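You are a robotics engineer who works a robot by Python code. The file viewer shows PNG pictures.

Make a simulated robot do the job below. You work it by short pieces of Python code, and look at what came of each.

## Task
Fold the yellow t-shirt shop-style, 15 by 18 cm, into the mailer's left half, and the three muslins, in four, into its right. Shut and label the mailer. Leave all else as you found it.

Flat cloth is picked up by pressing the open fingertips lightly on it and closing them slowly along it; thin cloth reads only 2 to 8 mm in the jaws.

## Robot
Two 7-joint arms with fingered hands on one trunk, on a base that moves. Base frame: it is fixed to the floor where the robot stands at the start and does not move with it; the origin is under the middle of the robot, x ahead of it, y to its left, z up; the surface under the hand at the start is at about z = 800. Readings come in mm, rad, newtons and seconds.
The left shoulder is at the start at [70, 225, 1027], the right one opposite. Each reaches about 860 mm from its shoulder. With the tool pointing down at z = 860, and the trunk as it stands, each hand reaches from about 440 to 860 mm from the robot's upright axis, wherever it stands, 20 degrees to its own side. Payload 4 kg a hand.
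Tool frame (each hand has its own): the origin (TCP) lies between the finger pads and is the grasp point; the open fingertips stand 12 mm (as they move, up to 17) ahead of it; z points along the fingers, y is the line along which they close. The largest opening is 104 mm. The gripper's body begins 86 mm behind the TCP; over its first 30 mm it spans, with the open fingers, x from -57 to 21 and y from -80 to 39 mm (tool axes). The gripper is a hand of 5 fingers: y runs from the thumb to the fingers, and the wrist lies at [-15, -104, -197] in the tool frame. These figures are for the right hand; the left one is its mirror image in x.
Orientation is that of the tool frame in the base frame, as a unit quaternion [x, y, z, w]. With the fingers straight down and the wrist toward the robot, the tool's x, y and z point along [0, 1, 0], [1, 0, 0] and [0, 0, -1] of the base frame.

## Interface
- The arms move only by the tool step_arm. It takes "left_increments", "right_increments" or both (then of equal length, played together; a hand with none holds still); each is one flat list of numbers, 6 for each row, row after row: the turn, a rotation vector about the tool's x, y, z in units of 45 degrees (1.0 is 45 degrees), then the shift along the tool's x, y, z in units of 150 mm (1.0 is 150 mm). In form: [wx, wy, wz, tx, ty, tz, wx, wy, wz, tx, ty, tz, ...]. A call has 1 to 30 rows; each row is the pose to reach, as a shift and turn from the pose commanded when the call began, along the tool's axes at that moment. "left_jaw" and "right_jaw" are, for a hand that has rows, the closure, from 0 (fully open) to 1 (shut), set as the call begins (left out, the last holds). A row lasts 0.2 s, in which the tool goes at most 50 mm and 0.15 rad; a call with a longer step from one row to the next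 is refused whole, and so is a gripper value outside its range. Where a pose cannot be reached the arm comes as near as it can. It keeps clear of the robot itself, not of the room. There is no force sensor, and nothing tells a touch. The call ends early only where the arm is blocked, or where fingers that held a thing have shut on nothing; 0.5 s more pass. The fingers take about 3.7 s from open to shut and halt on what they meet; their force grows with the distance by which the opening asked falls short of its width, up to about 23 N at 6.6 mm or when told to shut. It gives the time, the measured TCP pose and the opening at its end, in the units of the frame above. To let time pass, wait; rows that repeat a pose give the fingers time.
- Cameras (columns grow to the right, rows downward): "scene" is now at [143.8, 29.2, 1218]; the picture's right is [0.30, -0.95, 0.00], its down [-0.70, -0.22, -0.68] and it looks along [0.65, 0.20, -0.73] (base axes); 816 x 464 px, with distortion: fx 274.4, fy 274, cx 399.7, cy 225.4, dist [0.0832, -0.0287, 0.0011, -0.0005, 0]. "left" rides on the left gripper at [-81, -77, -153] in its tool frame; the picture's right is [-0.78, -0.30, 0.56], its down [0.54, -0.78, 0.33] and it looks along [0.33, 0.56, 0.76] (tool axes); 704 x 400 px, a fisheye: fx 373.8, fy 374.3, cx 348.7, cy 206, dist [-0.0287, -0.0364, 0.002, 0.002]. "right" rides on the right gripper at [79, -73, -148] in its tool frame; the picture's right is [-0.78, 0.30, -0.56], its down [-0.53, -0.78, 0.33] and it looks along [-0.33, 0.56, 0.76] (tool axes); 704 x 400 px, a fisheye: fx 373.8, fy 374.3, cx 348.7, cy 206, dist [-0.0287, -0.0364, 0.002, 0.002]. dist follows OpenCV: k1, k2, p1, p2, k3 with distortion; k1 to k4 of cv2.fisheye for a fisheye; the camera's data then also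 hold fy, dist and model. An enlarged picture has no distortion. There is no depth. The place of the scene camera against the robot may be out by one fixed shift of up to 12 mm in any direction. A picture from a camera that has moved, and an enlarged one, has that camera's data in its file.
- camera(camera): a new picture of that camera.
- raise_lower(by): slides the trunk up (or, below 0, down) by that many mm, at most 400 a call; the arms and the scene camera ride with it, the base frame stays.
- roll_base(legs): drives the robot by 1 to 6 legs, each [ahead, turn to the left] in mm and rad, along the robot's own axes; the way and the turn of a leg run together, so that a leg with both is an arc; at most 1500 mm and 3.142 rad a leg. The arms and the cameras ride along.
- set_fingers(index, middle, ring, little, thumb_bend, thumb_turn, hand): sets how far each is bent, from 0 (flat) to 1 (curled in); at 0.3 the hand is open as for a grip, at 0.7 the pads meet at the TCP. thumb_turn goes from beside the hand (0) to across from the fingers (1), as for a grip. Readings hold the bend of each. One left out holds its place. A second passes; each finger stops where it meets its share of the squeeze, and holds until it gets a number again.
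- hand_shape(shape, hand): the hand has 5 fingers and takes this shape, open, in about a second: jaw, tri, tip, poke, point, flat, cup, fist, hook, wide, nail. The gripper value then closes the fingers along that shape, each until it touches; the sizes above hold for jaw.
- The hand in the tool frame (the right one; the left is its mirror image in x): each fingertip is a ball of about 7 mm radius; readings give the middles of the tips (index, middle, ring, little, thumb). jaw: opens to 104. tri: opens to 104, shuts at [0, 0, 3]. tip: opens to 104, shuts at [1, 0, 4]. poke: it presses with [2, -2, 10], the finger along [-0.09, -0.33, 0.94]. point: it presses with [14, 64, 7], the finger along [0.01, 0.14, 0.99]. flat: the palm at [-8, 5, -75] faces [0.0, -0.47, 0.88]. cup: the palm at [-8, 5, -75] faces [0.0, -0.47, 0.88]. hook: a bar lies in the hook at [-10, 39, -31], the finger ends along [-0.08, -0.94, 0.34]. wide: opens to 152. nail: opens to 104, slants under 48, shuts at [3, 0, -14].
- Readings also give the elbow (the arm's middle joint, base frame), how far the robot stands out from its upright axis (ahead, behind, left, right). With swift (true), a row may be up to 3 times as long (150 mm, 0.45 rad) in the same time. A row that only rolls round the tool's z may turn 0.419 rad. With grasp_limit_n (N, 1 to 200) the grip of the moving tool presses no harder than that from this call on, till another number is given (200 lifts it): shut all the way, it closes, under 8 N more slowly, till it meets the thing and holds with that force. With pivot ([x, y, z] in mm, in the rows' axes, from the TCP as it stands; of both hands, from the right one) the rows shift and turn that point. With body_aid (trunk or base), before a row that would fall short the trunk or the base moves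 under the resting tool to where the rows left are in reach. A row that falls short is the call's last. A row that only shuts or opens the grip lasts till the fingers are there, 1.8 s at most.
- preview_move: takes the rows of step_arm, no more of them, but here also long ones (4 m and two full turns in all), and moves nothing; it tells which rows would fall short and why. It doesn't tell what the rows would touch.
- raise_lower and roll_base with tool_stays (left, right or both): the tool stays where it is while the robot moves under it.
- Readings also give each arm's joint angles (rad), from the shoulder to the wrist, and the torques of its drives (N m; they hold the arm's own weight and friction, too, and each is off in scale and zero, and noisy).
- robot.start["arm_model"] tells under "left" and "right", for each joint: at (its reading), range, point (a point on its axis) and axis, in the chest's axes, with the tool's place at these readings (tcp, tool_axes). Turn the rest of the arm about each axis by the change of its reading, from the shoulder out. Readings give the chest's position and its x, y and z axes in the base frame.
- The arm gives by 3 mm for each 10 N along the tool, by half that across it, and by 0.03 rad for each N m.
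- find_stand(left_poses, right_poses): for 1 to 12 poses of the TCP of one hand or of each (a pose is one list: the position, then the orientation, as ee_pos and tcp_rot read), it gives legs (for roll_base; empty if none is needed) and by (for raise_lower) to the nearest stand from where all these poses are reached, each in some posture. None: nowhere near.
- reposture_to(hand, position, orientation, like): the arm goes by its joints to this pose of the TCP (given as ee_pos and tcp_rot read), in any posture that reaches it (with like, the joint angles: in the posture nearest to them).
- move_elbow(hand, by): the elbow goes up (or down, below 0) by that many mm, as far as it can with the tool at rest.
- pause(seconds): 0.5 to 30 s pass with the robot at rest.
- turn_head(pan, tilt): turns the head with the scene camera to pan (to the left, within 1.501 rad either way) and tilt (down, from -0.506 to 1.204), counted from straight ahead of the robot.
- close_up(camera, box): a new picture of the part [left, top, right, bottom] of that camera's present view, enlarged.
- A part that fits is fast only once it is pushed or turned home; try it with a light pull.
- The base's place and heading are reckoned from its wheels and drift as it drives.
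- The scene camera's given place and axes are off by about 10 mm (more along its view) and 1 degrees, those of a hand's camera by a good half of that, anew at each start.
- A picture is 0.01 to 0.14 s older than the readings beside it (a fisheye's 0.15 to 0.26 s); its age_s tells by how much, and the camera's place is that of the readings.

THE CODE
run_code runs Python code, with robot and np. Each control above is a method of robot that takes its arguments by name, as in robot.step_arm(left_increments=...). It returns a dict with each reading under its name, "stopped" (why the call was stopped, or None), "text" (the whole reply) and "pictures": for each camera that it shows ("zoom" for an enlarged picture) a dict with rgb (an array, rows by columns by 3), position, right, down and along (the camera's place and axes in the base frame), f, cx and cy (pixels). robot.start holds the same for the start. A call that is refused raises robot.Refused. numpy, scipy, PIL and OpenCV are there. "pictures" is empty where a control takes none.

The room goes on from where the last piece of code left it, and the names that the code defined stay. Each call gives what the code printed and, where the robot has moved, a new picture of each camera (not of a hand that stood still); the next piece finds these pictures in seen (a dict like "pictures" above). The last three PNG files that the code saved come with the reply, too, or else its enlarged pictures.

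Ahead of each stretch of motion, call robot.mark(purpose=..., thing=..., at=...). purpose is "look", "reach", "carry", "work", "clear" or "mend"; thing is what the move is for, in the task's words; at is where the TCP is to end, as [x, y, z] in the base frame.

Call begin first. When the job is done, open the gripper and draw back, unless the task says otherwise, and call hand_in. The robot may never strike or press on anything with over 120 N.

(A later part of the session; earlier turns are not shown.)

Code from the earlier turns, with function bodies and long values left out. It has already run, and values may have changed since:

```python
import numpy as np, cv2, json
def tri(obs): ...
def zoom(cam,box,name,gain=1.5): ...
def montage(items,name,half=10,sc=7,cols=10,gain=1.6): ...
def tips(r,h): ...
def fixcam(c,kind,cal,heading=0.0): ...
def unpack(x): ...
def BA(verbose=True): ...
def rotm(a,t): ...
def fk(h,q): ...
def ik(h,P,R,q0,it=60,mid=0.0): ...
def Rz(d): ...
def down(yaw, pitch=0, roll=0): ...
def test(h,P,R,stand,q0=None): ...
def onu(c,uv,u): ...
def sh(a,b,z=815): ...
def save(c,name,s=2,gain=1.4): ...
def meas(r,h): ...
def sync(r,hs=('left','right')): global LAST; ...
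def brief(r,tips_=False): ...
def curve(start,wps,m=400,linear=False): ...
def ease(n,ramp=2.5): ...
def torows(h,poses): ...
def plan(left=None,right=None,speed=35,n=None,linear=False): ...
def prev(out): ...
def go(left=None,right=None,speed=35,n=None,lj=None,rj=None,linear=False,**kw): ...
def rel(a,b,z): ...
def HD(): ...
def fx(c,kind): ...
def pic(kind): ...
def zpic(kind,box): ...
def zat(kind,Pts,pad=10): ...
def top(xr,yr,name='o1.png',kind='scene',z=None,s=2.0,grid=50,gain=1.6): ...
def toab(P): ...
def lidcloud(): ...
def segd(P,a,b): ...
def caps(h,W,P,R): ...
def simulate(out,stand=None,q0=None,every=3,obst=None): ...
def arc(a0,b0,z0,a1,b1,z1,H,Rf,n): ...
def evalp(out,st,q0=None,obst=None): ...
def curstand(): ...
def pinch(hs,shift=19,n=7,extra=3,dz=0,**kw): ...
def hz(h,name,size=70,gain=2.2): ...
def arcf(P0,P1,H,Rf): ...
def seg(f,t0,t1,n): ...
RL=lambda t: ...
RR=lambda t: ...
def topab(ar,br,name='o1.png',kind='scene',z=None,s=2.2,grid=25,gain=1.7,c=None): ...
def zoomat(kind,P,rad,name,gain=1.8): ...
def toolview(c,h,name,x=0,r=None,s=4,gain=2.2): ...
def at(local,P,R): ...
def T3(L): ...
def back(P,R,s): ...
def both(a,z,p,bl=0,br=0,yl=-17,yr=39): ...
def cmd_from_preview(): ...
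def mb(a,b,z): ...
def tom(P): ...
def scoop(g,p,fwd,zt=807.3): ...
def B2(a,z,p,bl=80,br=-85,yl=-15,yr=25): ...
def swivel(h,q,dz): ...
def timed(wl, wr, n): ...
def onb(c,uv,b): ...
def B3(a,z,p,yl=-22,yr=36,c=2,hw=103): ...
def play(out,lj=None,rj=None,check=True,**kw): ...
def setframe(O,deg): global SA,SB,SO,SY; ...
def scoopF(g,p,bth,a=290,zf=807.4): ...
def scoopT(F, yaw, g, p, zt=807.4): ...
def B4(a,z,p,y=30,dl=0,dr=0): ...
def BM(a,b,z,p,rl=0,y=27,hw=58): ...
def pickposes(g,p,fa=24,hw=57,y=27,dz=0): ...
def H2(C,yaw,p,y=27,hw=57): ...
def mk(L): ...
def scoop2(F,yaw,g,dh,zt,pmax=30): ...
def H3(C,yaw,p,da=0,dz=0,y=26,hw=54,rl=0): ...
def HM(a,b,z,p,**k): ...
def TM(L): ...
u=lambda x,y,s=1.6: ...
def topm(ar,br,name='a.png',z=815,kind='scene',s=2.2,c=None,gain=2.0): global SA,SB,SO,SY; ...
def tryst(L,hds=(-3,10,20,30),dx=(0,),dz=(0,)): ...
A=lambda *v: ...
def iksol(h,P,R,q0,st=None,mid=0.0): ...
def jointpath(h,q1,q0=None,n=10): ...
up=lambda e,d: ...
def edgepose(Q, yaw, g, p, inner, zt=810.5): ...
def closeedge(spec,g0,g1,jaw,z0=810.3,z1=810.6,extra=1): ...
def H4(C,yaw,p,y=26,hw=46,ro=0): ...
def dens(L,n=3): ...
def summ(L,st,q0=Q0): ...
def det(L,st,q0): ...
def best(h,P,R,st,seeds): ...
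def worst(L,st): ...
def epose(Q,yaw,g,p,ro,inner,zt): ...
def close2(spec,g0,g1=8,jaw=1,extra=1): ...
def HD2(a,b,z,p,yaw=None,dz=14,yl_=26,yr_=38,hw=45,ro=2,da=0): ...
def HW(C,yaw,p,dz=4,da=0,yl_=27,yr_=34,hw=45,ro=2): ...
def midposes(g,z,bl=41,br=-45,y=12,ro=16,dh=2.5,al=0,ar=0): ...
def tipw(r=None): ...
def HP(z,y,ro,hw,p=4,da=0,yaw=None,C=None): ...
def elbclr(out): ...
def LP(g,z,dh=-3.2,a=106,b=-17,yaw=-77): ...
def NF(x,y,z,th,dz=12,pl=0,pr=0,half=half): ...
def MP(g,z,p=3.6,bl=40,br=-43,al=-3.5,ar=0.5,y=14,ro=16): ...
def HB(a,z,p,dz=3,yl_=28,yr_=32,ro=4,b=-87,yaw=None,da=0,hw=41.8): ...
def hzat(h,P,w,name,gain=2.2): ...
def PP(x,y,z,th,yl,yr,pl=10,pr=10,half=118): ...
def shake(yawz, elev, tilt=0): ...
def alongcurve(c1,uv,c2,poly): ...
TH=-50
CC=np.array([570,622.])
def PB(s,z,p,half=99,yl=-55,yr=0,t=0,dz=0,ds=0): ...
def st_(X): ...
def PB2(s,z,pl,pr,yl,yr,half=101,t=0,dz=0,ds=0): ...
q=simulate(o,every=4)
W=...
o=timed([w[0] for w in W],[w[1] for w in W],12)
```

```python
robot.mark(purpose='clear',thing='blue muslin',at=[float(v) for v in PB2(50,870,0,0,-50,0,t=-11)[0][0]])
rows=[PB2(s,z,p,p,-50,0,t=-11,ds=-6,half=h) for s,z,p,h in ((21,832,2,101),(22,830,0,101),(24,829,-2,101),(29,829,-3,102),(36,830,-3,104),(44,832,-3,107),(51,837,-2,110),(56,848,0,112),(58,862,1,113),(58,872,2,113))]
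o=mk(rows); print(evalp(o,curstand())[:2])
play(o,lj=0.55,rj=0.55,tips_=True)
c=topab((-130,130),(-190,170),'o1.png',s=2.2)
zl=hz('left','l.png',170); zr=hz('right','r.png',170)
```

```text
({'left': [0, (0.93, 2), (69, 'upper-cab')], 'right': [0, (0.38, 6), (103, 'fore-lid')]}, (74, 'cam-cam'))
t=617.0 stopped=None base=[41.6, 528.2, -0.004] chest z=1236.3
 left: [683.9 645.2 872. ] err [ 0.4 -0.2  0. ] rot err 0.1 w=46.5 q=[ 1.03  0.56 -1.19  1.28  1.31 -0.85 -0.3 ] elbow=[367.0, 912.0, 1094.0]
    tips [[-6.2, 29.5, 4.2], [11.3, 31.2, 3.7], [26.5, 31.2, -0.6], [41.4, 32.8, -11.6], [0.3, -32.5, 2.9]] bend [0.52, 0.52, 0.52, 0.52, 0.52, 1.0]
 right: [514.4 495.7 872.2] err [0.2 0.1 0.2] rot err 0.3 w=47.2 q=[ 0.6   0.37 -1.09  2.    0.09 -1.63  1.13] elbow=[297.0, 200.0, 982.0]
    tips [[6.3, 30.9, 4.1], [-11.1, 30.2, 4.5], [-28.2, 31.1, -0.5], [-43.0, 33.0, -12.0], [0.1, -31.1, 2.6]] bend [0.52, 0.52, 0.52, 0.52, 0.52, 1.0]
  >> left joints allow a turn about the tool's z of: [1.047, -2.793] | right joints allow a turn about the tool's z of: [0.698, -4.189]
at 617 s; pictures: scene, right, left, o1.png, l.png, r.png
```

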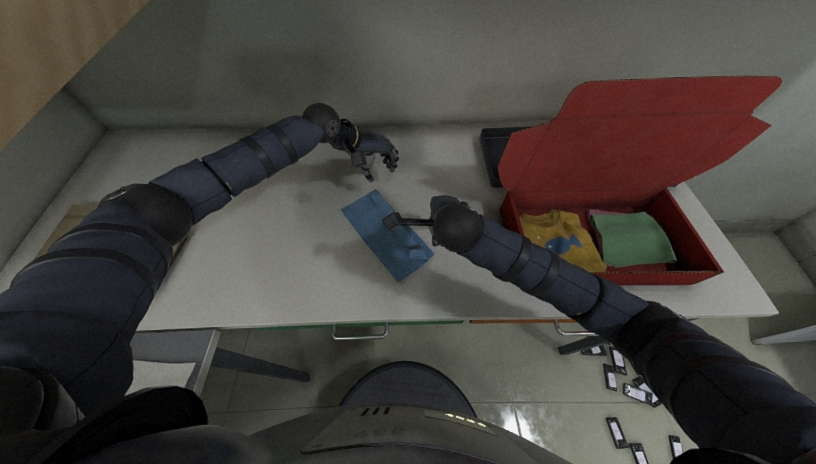

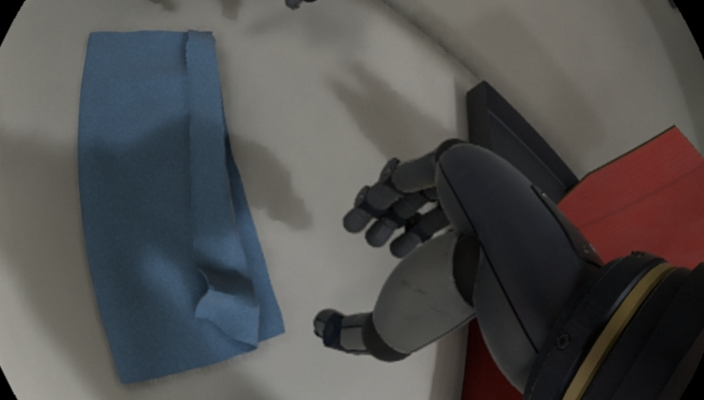

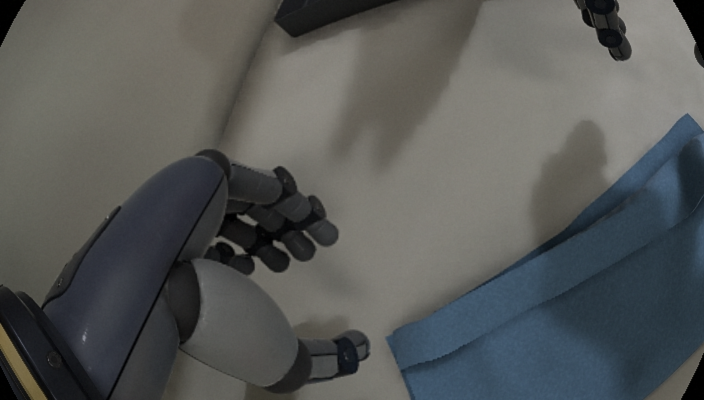

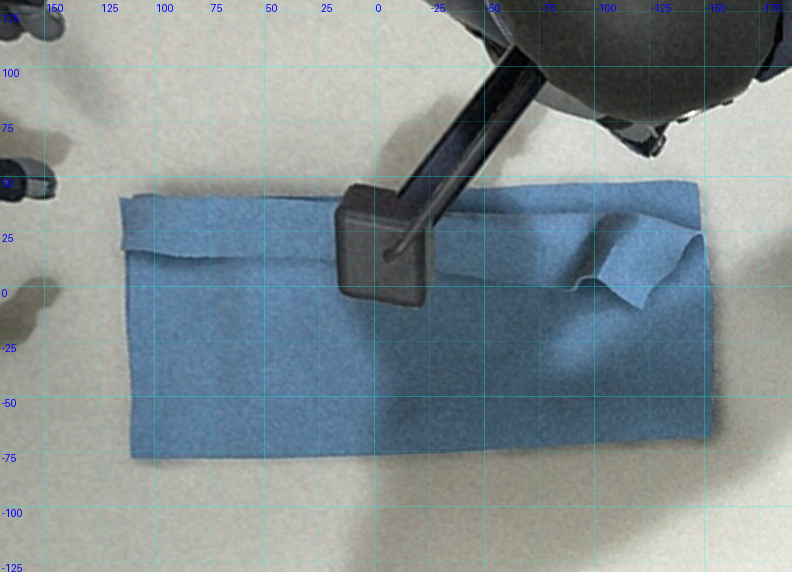

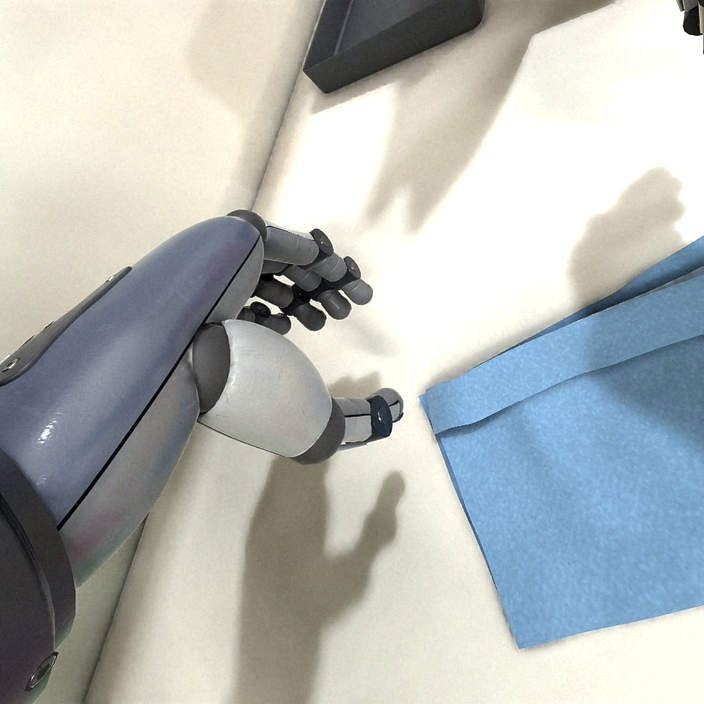

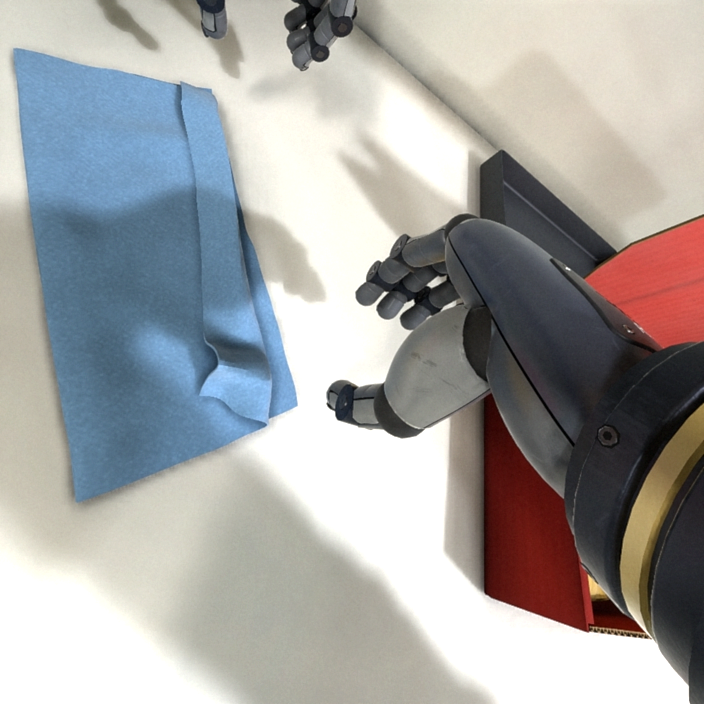

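```python
Pc=sh(5,-112,812)
zr=hzat('right',Pc,55,'r.png',2.4); zs=zoomat('scene',Pc,55,'s.png',1.9); zl=hzat('left',Pc,60,'l.png',2.4)
```

```text
at 617 s; pictures: r.png, s.png, l.png
```

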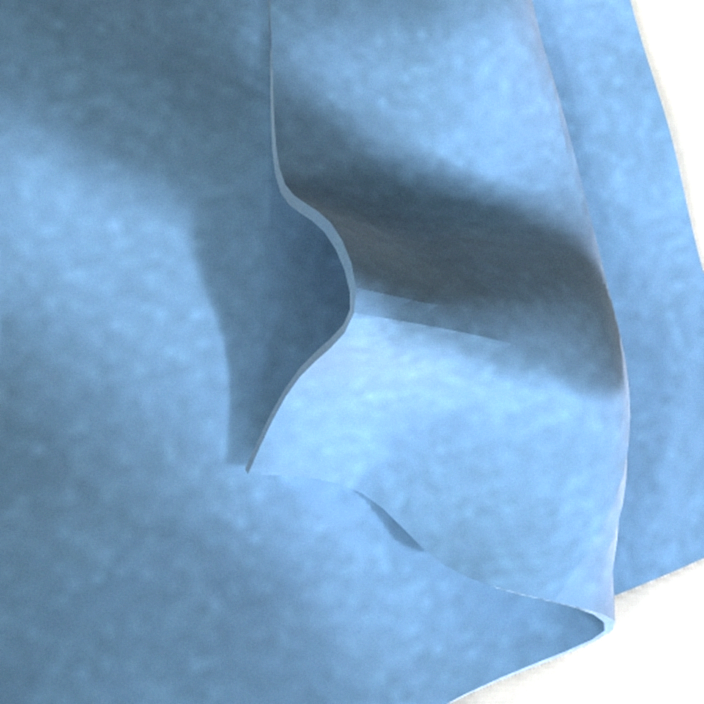

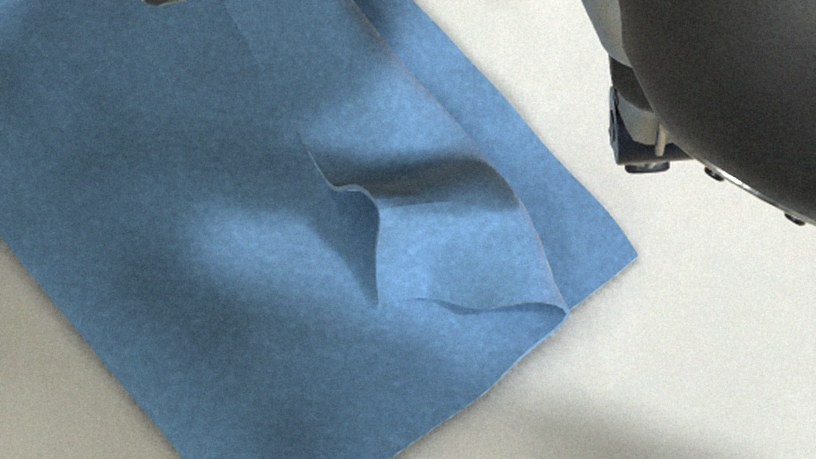

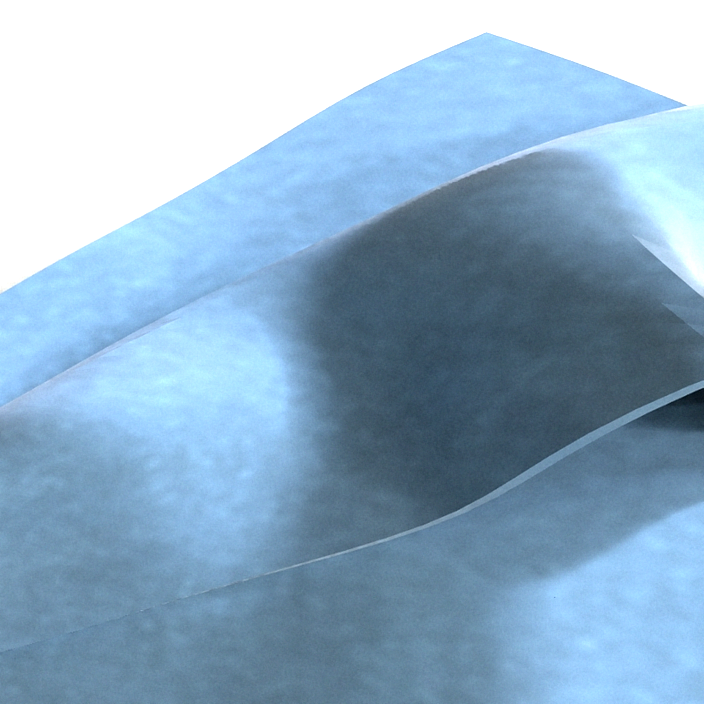

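```python
T3([('corner',[(zr,(248,470)),(zs,(378,304))]),('arch',[(zr,(353,295)),(zs,(378,208))]),('arch2',[(zr,(288,195)),(zs,(335,187))]),('hemfold',[(zr,(610,625)),(zs,(568,315))]),('bottom corner',[(zs,(637,257)),(zl,(487,33))])])
print('ridge end',alongcurve(zr,(622,350),zs,[(480,160),(520,200),(545,260)]))
for yaw in (40,20,0,-20,-35,110,130):
  for p in (0,15,30):
    P=sh(8,-105,818); o=plan(right=[(P+[0,0,30],down(yaw,p,0)),(P,down(yaw,p,0)),(sh(45,-118,850),down(yaw,p,0)),(sh(62,-125,822),down(yaw,p,0))])
    print(yaw,p,evalp(o,curstand())[0])
```

```text
corner ab [ -11.9 -123.8] xyz [467.5 551.6 809. ] [0.3 0.3]
arch ab [  -2.6 -110.3] xyz [483.9 553.1 825.8] [0.3 0.3]
arch2 ab [ -5.  -96.9] xyz [492.6 563.6 818. ] [0.3 0.3]
hemfold ab [  22.3 -151.6] xyz [468.2 507.5 809.6] [0.3 0.3]
bottom corner ab [  47.6 -146.3] xyz [488.5 491.5 801. ] [0. 0.]
ridge end (array([490.2, 525.1, 830.6]), np.float64(0.2))
40 0 {'right': [0, (0.39, 6), (102, 'fore-lid')]}
40 15 {'right': [0, (0.4, 6), (83, 'fore-lid')]}
40 30 {'right': [0, (0.4, 6), (49, 'wrist-lid')]}
20 0 {'right': [0, (0.38, 6), (102, 'fore-lid')]}
20 15 {'right': [0, (0.39, 6), (99, 'fore-lid')]}
20 30 {'right': [0, (0.39, 6), (95, 'fore-lid')]}
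0 0 {'right': [0, (0.34, 6), (101, 'fore-lid')]}
0 15 {'right': [0, (0.37, 6), (109, 'fore-lid')]}
0 30 {'right': [0, (0.38, 6), (116, 'fore-lid')]}
-20 0 {'right': [0, (0.16, 6), (101, 'upper-lid')]}
-20 15 {'right': [0, (0.19, 6), (107, 'upper-lid')]}
-20 30 {'right': [0, (0.23, 6), (111, 'upper-lid')]}
-35 0 {'right': [0, (0.03, 6), (100, 'upper-lid')]}
-35 15 {'right': [0, (0.08, 6), (104, 'upper-lid')]}
-35 30 {'right': [0, (0.13, 6), (108, 'upper-lid')]}
110 0 {'right': [0, (0.39, 6), (25, 'wrist-lid')]}
110 15 {'right': [0, (0.4, 6), (2, 'wrist-lid')]}
110 30 {'right': [0, (0.4, 6), (-4, 'wrist-lid')]}
130 0 {'right': [0, (0.39, 6), (17, 'wrist-lid')]}
130 15 {'right': [0, (0.4, 6), (-31, 'wrist-lid')]}
130 30 {'right': [0, (0.33, 6), (-46, 'fore-lid')]}
at 617 s; pictures: none, as the robot has not moved
```

```python
Rg=down(24,0,0); Pg=sh(4.5,-112.5,819)
robot.mark(purpose='mend',thing='blue muslin',at=[float(v) for v in Pg])
go(right=[(Pg+[0,0,30],down(20,1,0)),(Pg,Rg)],rj=0.7,n=8,tips_=True); tipw()
zr=hz('right','r.png',80); zs=zoomat('scene',Pg,60,'s.png',1.9)
```

```text
t=619.2 stopped=None base=[41.6, 528.2, -0.004] chest z=1235.7
 left: [683.7 645.1 871.6] err [ 0.2 -0.3 -0.4] rot err 0.1 w=46.5 q=[ 1.03  0.56 -1.19  1.28  1.31 -0.85 -0.3 ] elbow=[367.0, 913.0, 1093.0]
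    tips [[-6.2, 29.5, 4.2], [11.3, 31.2, 3.7], [26.5, 31.2, -0.6], [41.4, 32.8, -11.6], [0.3, -32.5, 2.9]] bend [0.52, 0.52, 0.52, 0.52, 0.52, 1.0]
 right: [487.7 546.3 818.5] err [ 1.   0.1 -0.5] rot err 0.3 w=33.6 q=[ 0.61  0.38 -1.23  1.9   0.2  -1.31  0.89] elbow=[296.0, 199.0, 981.0]
    tips [[6.1, 21.7, 4.0], [-10.8, 23.0, 3.4], [-28.0, 23.2, -0.4], [-42.7, 25.4, -10.7], [-0.4, -24.2, 2.8]] bend [0.58, 0.58, 0.58, 0.58, 0.56, 1.0]
  >> right joints allow a turn about the tool's z of: [1.222, -3.84]
left [[698.0, 618.4, 868.5], [712.5, 628.4, 869.0], [724.0, 638.3, 873.2], [736.2, 646.9, 884.3], [663.1, 670.1, 867.6]]
right [[505.1, 560.7, 814.6], [513.1, 545.8, 815.2], [520.3, 530.1, 819.1], [528.2, 517.6, 829.4], [465.8, 536.1, 815.6]]
at 619 s; pictures: scene, right, r.png, s.png
```

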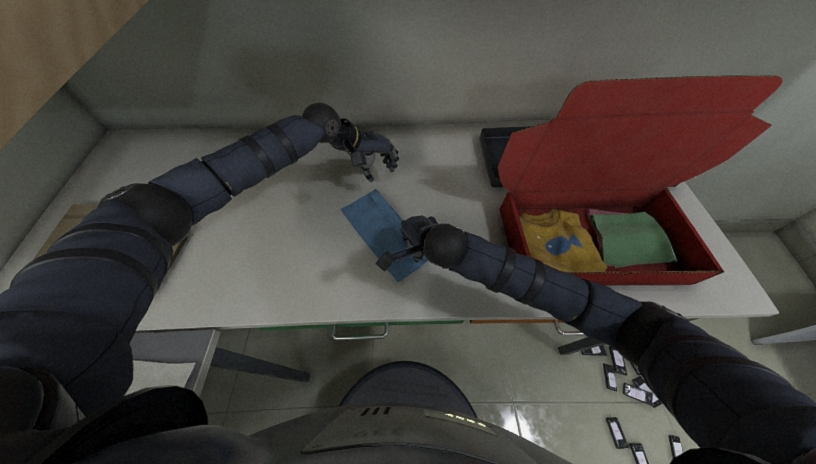

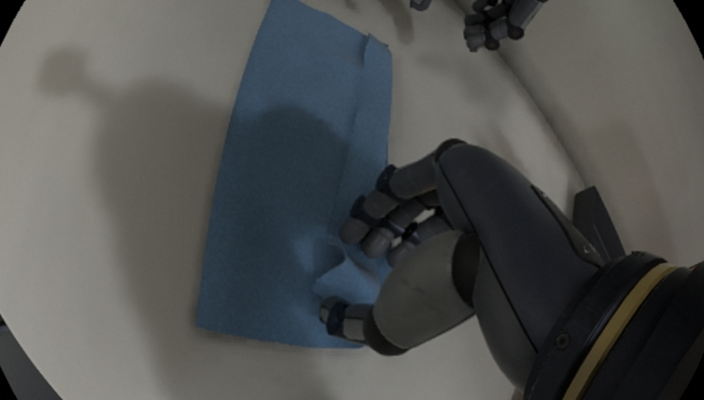

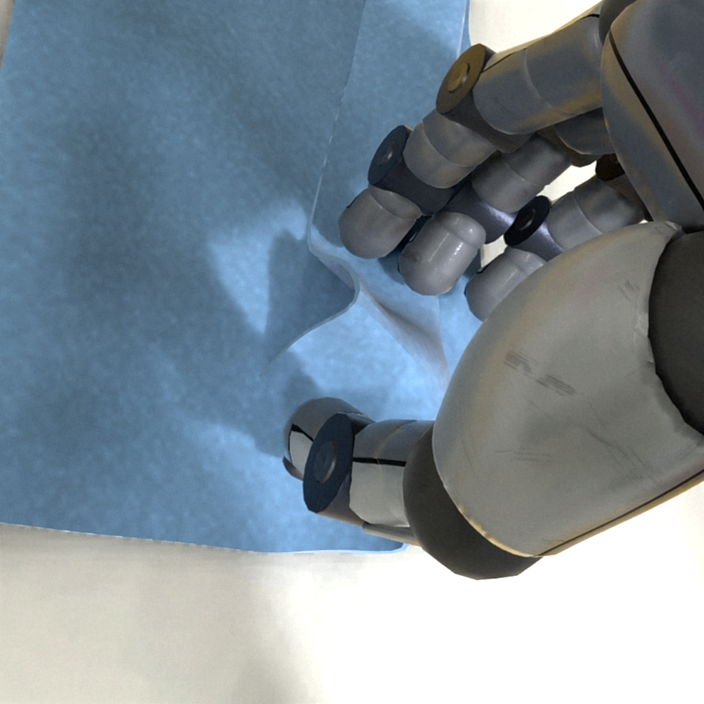

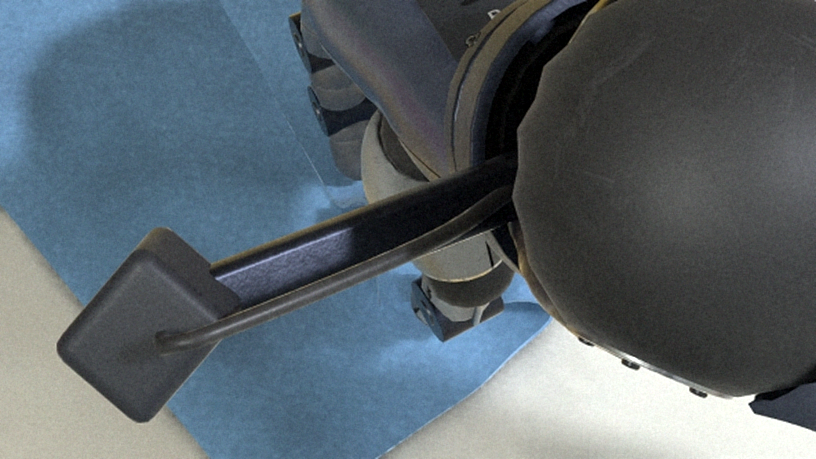

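```python
Pg=sh(4.5,-112.5,817.5)
play({'right':[(Pg,Rg)]*6},rj=1,tips_=True)
go(right=[(sh(12,-113,838),down(24,0,8))],n=4,tips_=True)
zr=hz('right','r.png',110); zl=hzat('left',sh(15,-40,815),150,'l.png',2.4)
```

```text
t=620.9 stopped=None base=[41.6, 528.2, -0.004] chest z=1235.8
 left: [683.9 645.3 871.7] err [ 0.4 -0.1 -0.3] rot err 0.1 w=46.5 q=[ 1.03  0.56 -1.19  1.28  1.31 -0.85 -0.3 ] elbow=[367.0, 913.0, 1094.0]
    tips [[-6.2, 29.5, 4.2], [11.3, 31.2, 3.7], [26.5, 31.2, -0.6], [41.4, 32.8, -11.6], [0.3, -32.5, 2.9]] bend [0.52, 0.52, 0.52, 0.52, 0.52, 1.0]
 right: [487.8 546.5 817.5] err [1.1 0.3 0. ] rot err 0.3 w=0.0 q=[ 0.6   0.38 -1.23  1.89  0.2  -1.3   0.89] elbow=[295.0, 199.0, 981.0]
    tips [[5.4, 4.1, 4.4], [-10.7, 4.7, 3.7], [-27.7, -0.6, 0.7], [-42.7, 1.5, -12.3], [0.1, -11.0, 2.9]] bend [0.7, 0.71, 0.71, 0.72, 0.68, 1.0]
  >> right joints allow a turn about the tool's z of: [1.222, -3.84]
t=622.6 stopped=None base=[41.6, 528.2, -0.004] chest z=1235.8
 left: [683.9 645.3 871.7] err [ 0.4 -0.1 -0.3] rot err 0.1 w=46.5 q=[ 1.03  0.56 -1.19  1.28  1.31 -0.85 -0.3 ] elbow=[367.0, 913.0, 1093.0]
    tips [[-6.2, 29.5, 4.2], [11.3, 31.2, 3.7], [26.5, 31.2, -0.6], [41.4, 32.8, -11.6], [0.3, -32.5, 2.9]] bend [0.52, 0.52, 0.52, 0.52, 0.52, 1.0]
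 right: [492.2 540.4 838.4] err [1.  0.2 0.4] rot err 0.1 w=0.0 q=[ 0.6   0.44 -1.14  1.94  0.36 -1.22  0.87] elbow=[292.0, 177.0, 989.0]
    tips [[7.1, 1.4, 4.1], [-10.1, 0.7, 5.1], [-27.7, -0.6, 0.7], [-42.7, 1.5, -12.3], [0.1, -8.9, 3.0]] bend [0.7, 0.71, 0.72, 0.72, 0.7, 1.0]
  >> right joints allow a turn about the tool's z of: [1.222, -3.665]
at 623 s; pictures: scene, right, r.png, l.png
```

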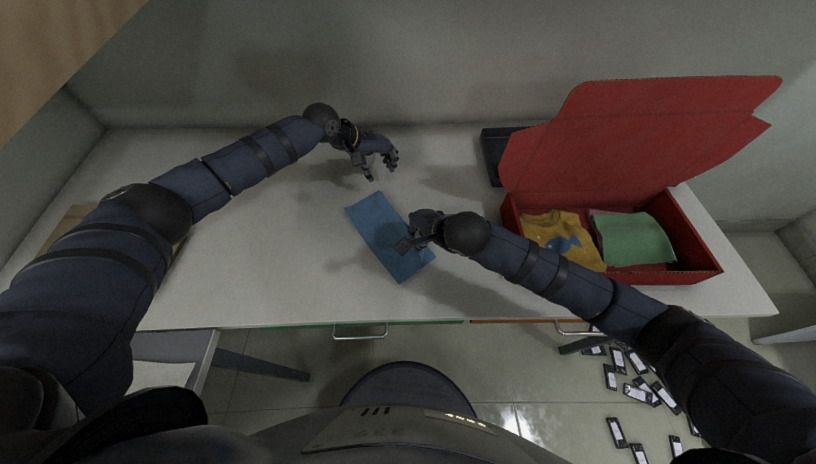

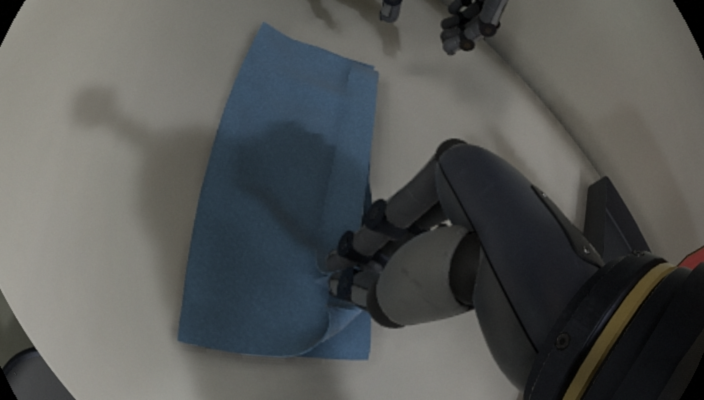

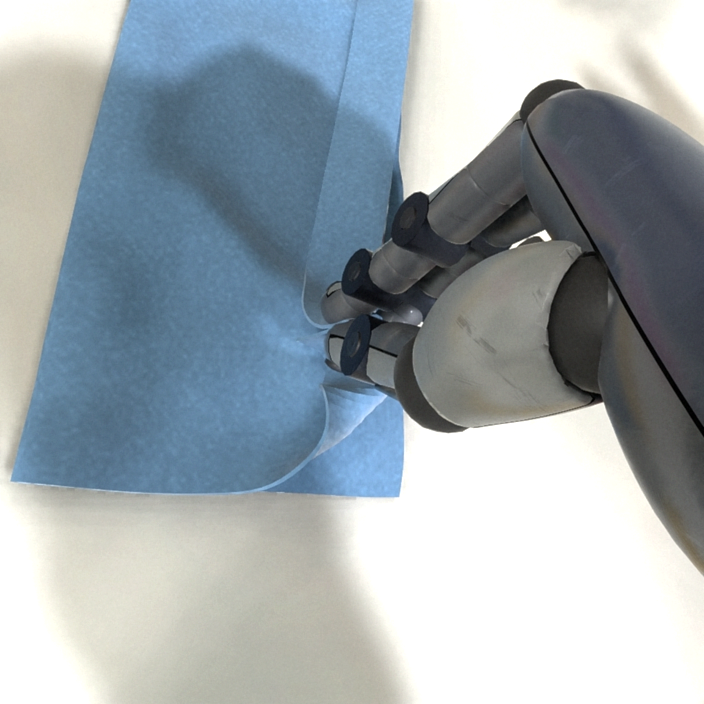

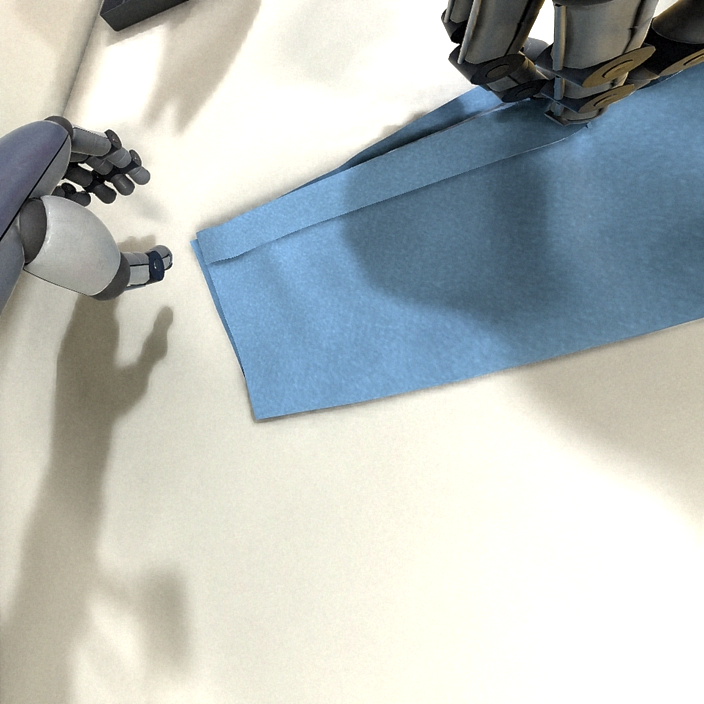

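```python
c=topab((-110,110),(-180,150),'o1.png',s=2.6,z=805)
topab((-110,110),(-180,150),'o2.png',s=2.6,z=805,kind='left',gain=2.3)
```

```text
at 623 s; pictures: o1.png, o2.png
```

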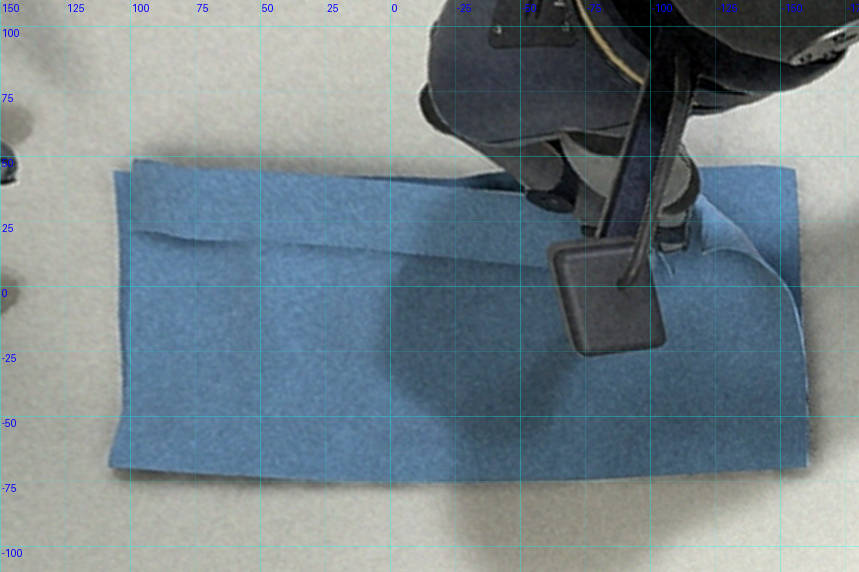

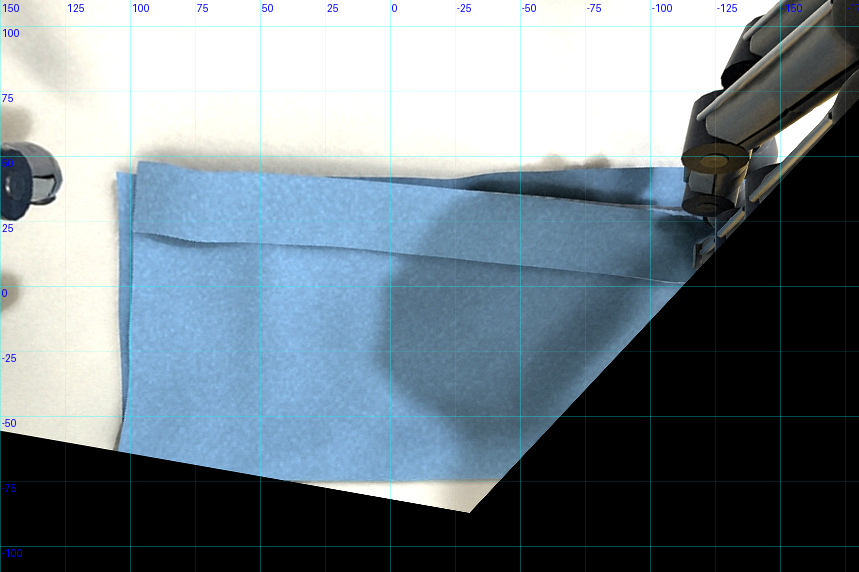

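```python
o=plan(right=[(sh(14,-114,855),down(26,0,25)),(sh(20,-116,868),down(28,0,45))],n=8); print(evalp(o,curstand())[0])
play(o,tips_=True)
zr=hz('right','r.png',130); zl=hzat('left',sh(15,-40,825),150,'l.png',2.4); zs=zoomat('scene',sh(10,-40,825),130,'s.png',1.9)
```

```text
{'right': [0, (0.57, 4), (76, 'wrist-lid')]}
t=624.8 stopped=None base=[41.6, 528.2, -0.004] chest z=1235.9
 left: [683.9 645.3 871.7] err [ 0.4 -0.1 -0.3] rot err 0.1 w=46.5 q=[ 1.03  0.56 -1.19  1.28  1.31 -0.85 -0.3 ] elbow=[367.0, 913.0, 1094.0]
    tips [[-6.2, 29.5, 4.2], [11.3, 31.2, 3.7], [26.5, 31.2, -0.6], [41.4, 32.8, -11.6], [0.3, -32.5, 2.9]] bend [0.52, 0.52, 0.52, 0.52, 0.52, 1.0]
 right: [494.6 532.7 867.7] err [ 0.6  0.6 -0.3] rot err 0.3 w=0.0 q=[ 0.56  0.64 -1.    1.78  1.26 -0.68  0.46] elbow=[266.0, 119.0, 1009.0]
    tips [[7.1, 1.4, 4.1], [-10.1, 0.7, 5.1], [-27.7, -0.6, 0.7], [-42.7, 1.5, -12.3], [0.3, -6.7, 3.6]] bend [0.7, 0.71, 0.72, 0.72, 0.71, 1.0]
  >> right joints allow a turn about the tool's z of: [2.793, -2.967]
at 625 s; pictures: scene, right, r.png, l.png, s.png
```

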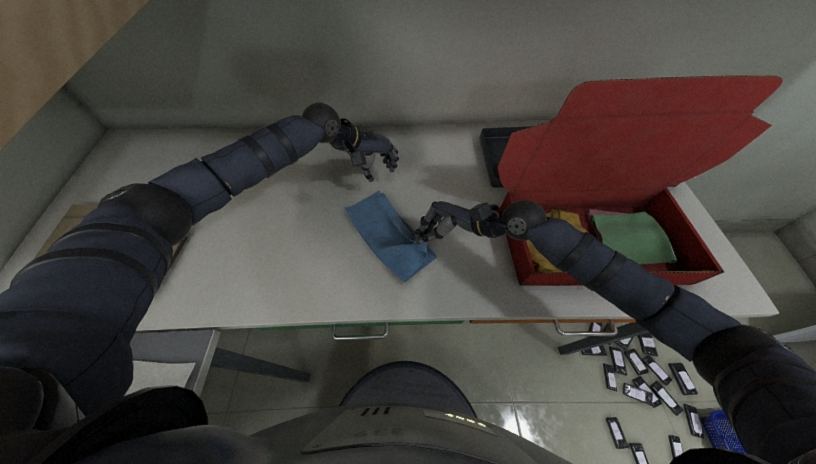

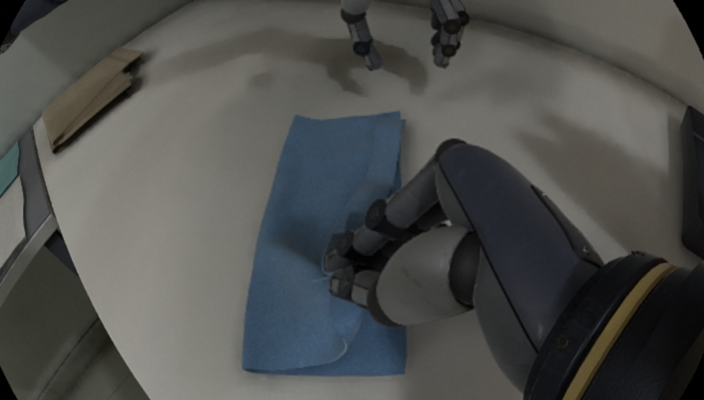

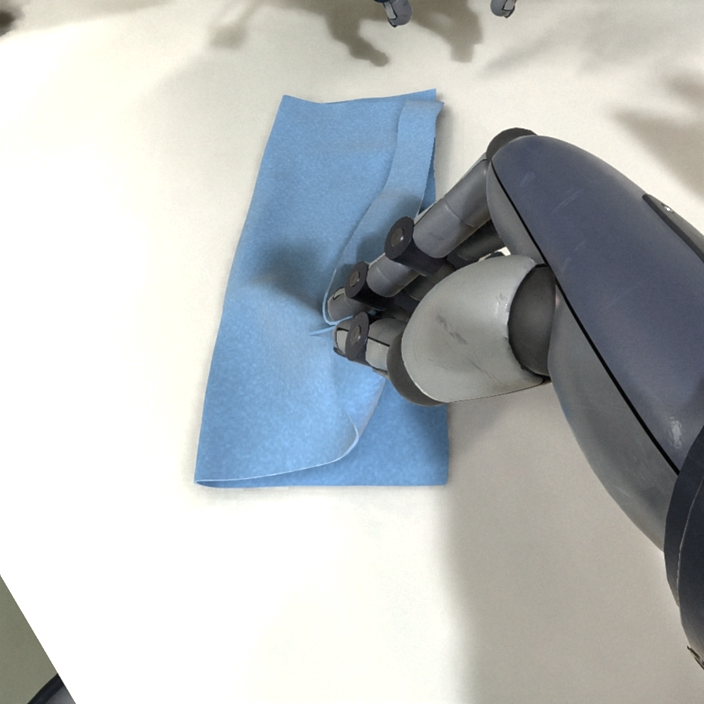

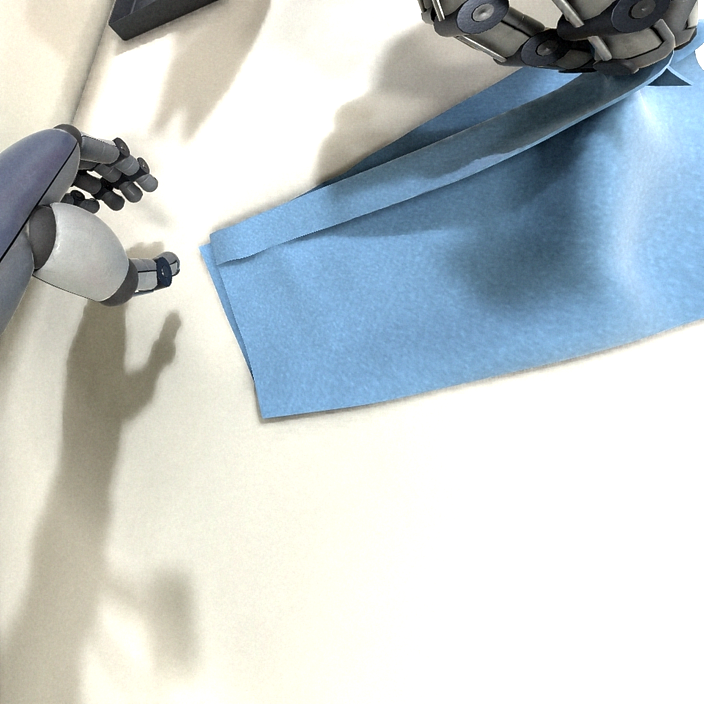

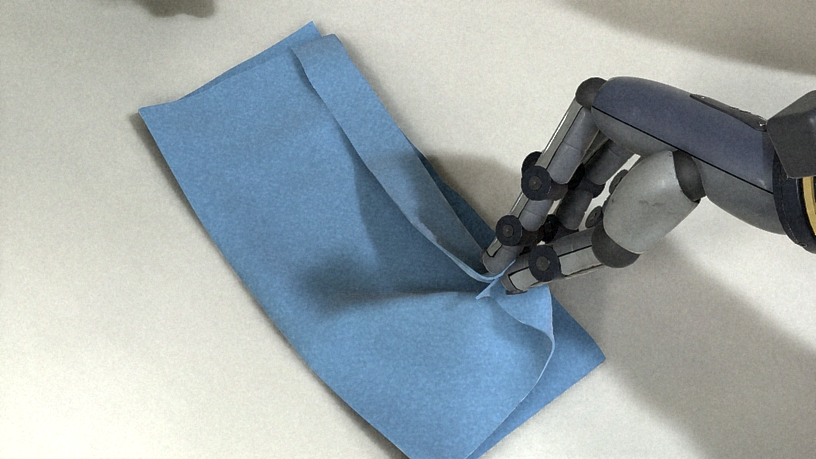

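```python
eL=[(219,264),(300,238),(370,213),(450,186),(520,158),(600,110),(660,75)]
for uv in ((291,47),(318,100),(345,150),(380,190),(420,228),(455,262),(480,281)):
    X,e=alongcurve(zs,uv,zl,eL); print('free',st_(X),e)
fL=[(210,233),(300,197),(400,155),(500,110),(550,80)]
for uv in ((333,35),(370,90),(420,155),(460,205),(490,243)):
    X,e=alongcurve(zs,uv,zl,fL); print('fold',st_(X),e)
zs2=zoomat('scene',sh(15,-30,830),60,'s.png',1.9); zr2=hzat('right',sh(15,-20,825),50,'r.png',2.4)
topab((-110,110),(-180,150),'o1.png',s=2.6,z=803)
```

```text
free [ 21.5  88.1 815. ] 0.2
free [ 22.9  66.2 788.9] 0.2
free [ 23.8  42.3 766.7] 0.1
free [ 10.9 -15.3 809.7] 0.2
free [ -1.5 -70.4 857.8] 0.4
free [  2.  -93.9 855.8] 0.3
free [   3.9 -110.8  860.5] 0.6
fold [ 48.6  88.3 805.8] 1.2
fold [ 70.1  87.9 737.7] 0.1
fold [ 16.  -45.8 874.7] 0.3
fold [ 16.1 -78.  872. ] 0.3
fold [ 20.5 -96.1 858. ] 0.2
at 625 s; pictures: s.png, r.png, o1.png
```

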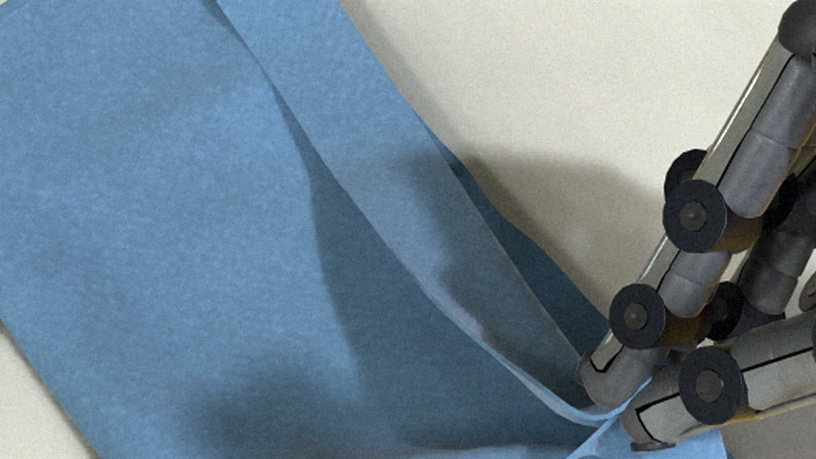

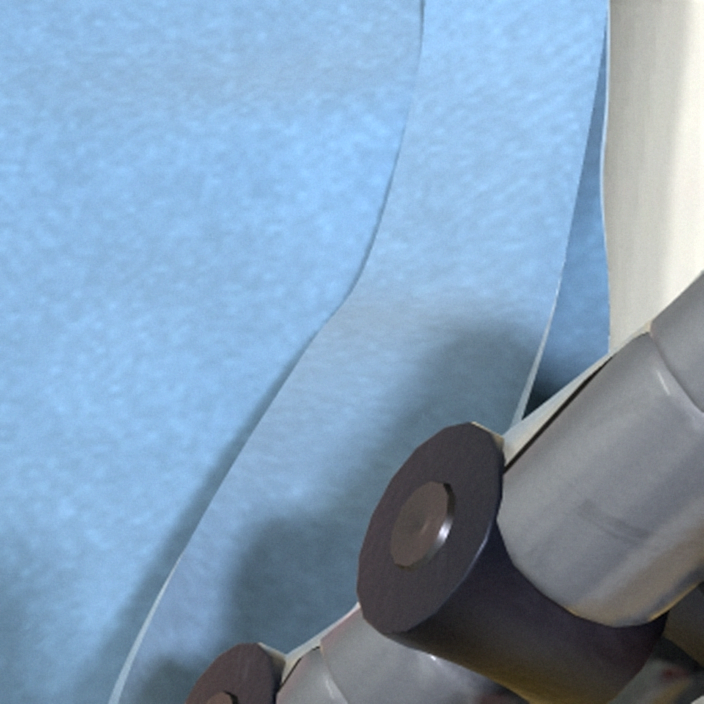

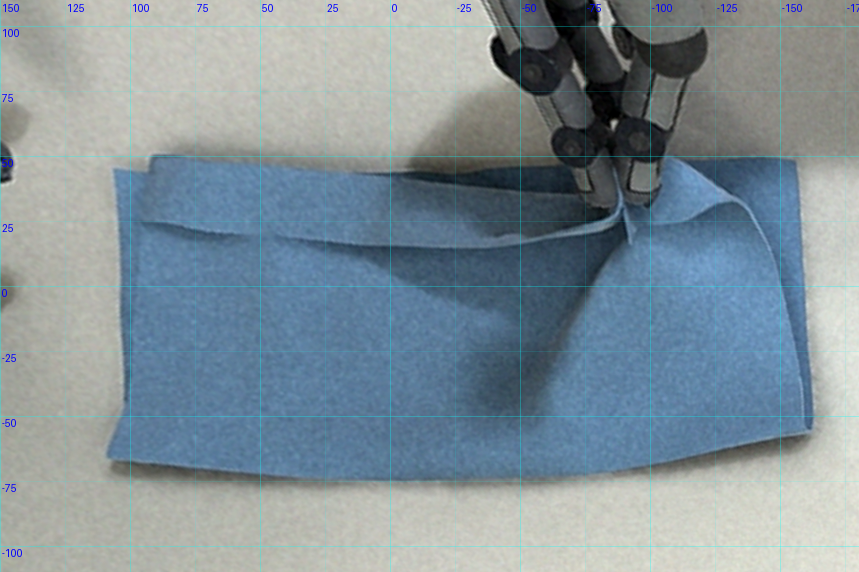

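```python
o=plan(right=[(sh(40,-118,858),down(28,0,52)),(sh(57,-120,838),down(28,0,56))],n=7); print(evalp(o,curstand())[0])
P_,R_=o['right'][-1]; print([(P_+R_@np.array(v)).round() for v in ((-43,2,-12),(-58,20,-70),(-58,-30,-129),(-15,-104,-197))],[tom(P_+R_@np.array(v)).round() for v in ((-58,-30,-129),(-15,-104,-197))])
play(o,tips_=True)
zr=hz('right','r.png',130); zs=zoomat('scene',sh(10,-40,825),130,'s.png',1.9)
topab((-110,110),(-180,150),'o1.png',s=2.6,z=803)
```

```text
{'right': [0, (0.74, 4), (1, 'wrist-lid')]}
[array([532., 472., 809.]), array([575., 431., 829.]), array([554., 364., 862.]), array([503., 301., 936.])] [array([134., 242.]), array([ 78., 184.])]
t=626.8 stopped=None base=[41.6, 528.2, -0.004] chest z=1235.9
 left: [683.9 645.2 871.7] err [ 0.4 -0.2 -0.3] rot err 0.1 w=46.5 q=[ 1.03  0.56 -1.19  1.28  1.31 -0.85 -0.3 ] elbow=[367.0, 913.0, 1094.0]
    tips [[-6.2, 29.5, 4.2], [11.3, 31.2, 3.7], [26.5, 31.2, -0.6], [41.4, 32.8, -11.6], [0.3, -32.5, 2.9]] bend [0.52, 0.52, 0.52, 0.52, 0.52, 1.0]
 right: [515.3 501.3 837.6] err [ 0.6  0.1 -0.4] rot err 0.1 w=0.0 q=[ 0.47  0.6  -0.87  1.51  1.76 -0.73 -0.04] elbow=[251.0, 129.0, 992.0]
    tips [[7.1, 1.4, 4.1], [-10.5, 2.0, 4.8], [-27.7, -0.6, 0.7], [-42.7, 1.5, -12.3], [0.3, -6.7, 3.6]] bend [0.7, 0.71, 0.72, 0.72, 0.71, 1.0]
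  >> right joints allow a turn about the tool's z of: [2.967, -1.571]
at 627 s; pictures: scene, right, r.png, s.png, o1.png
```

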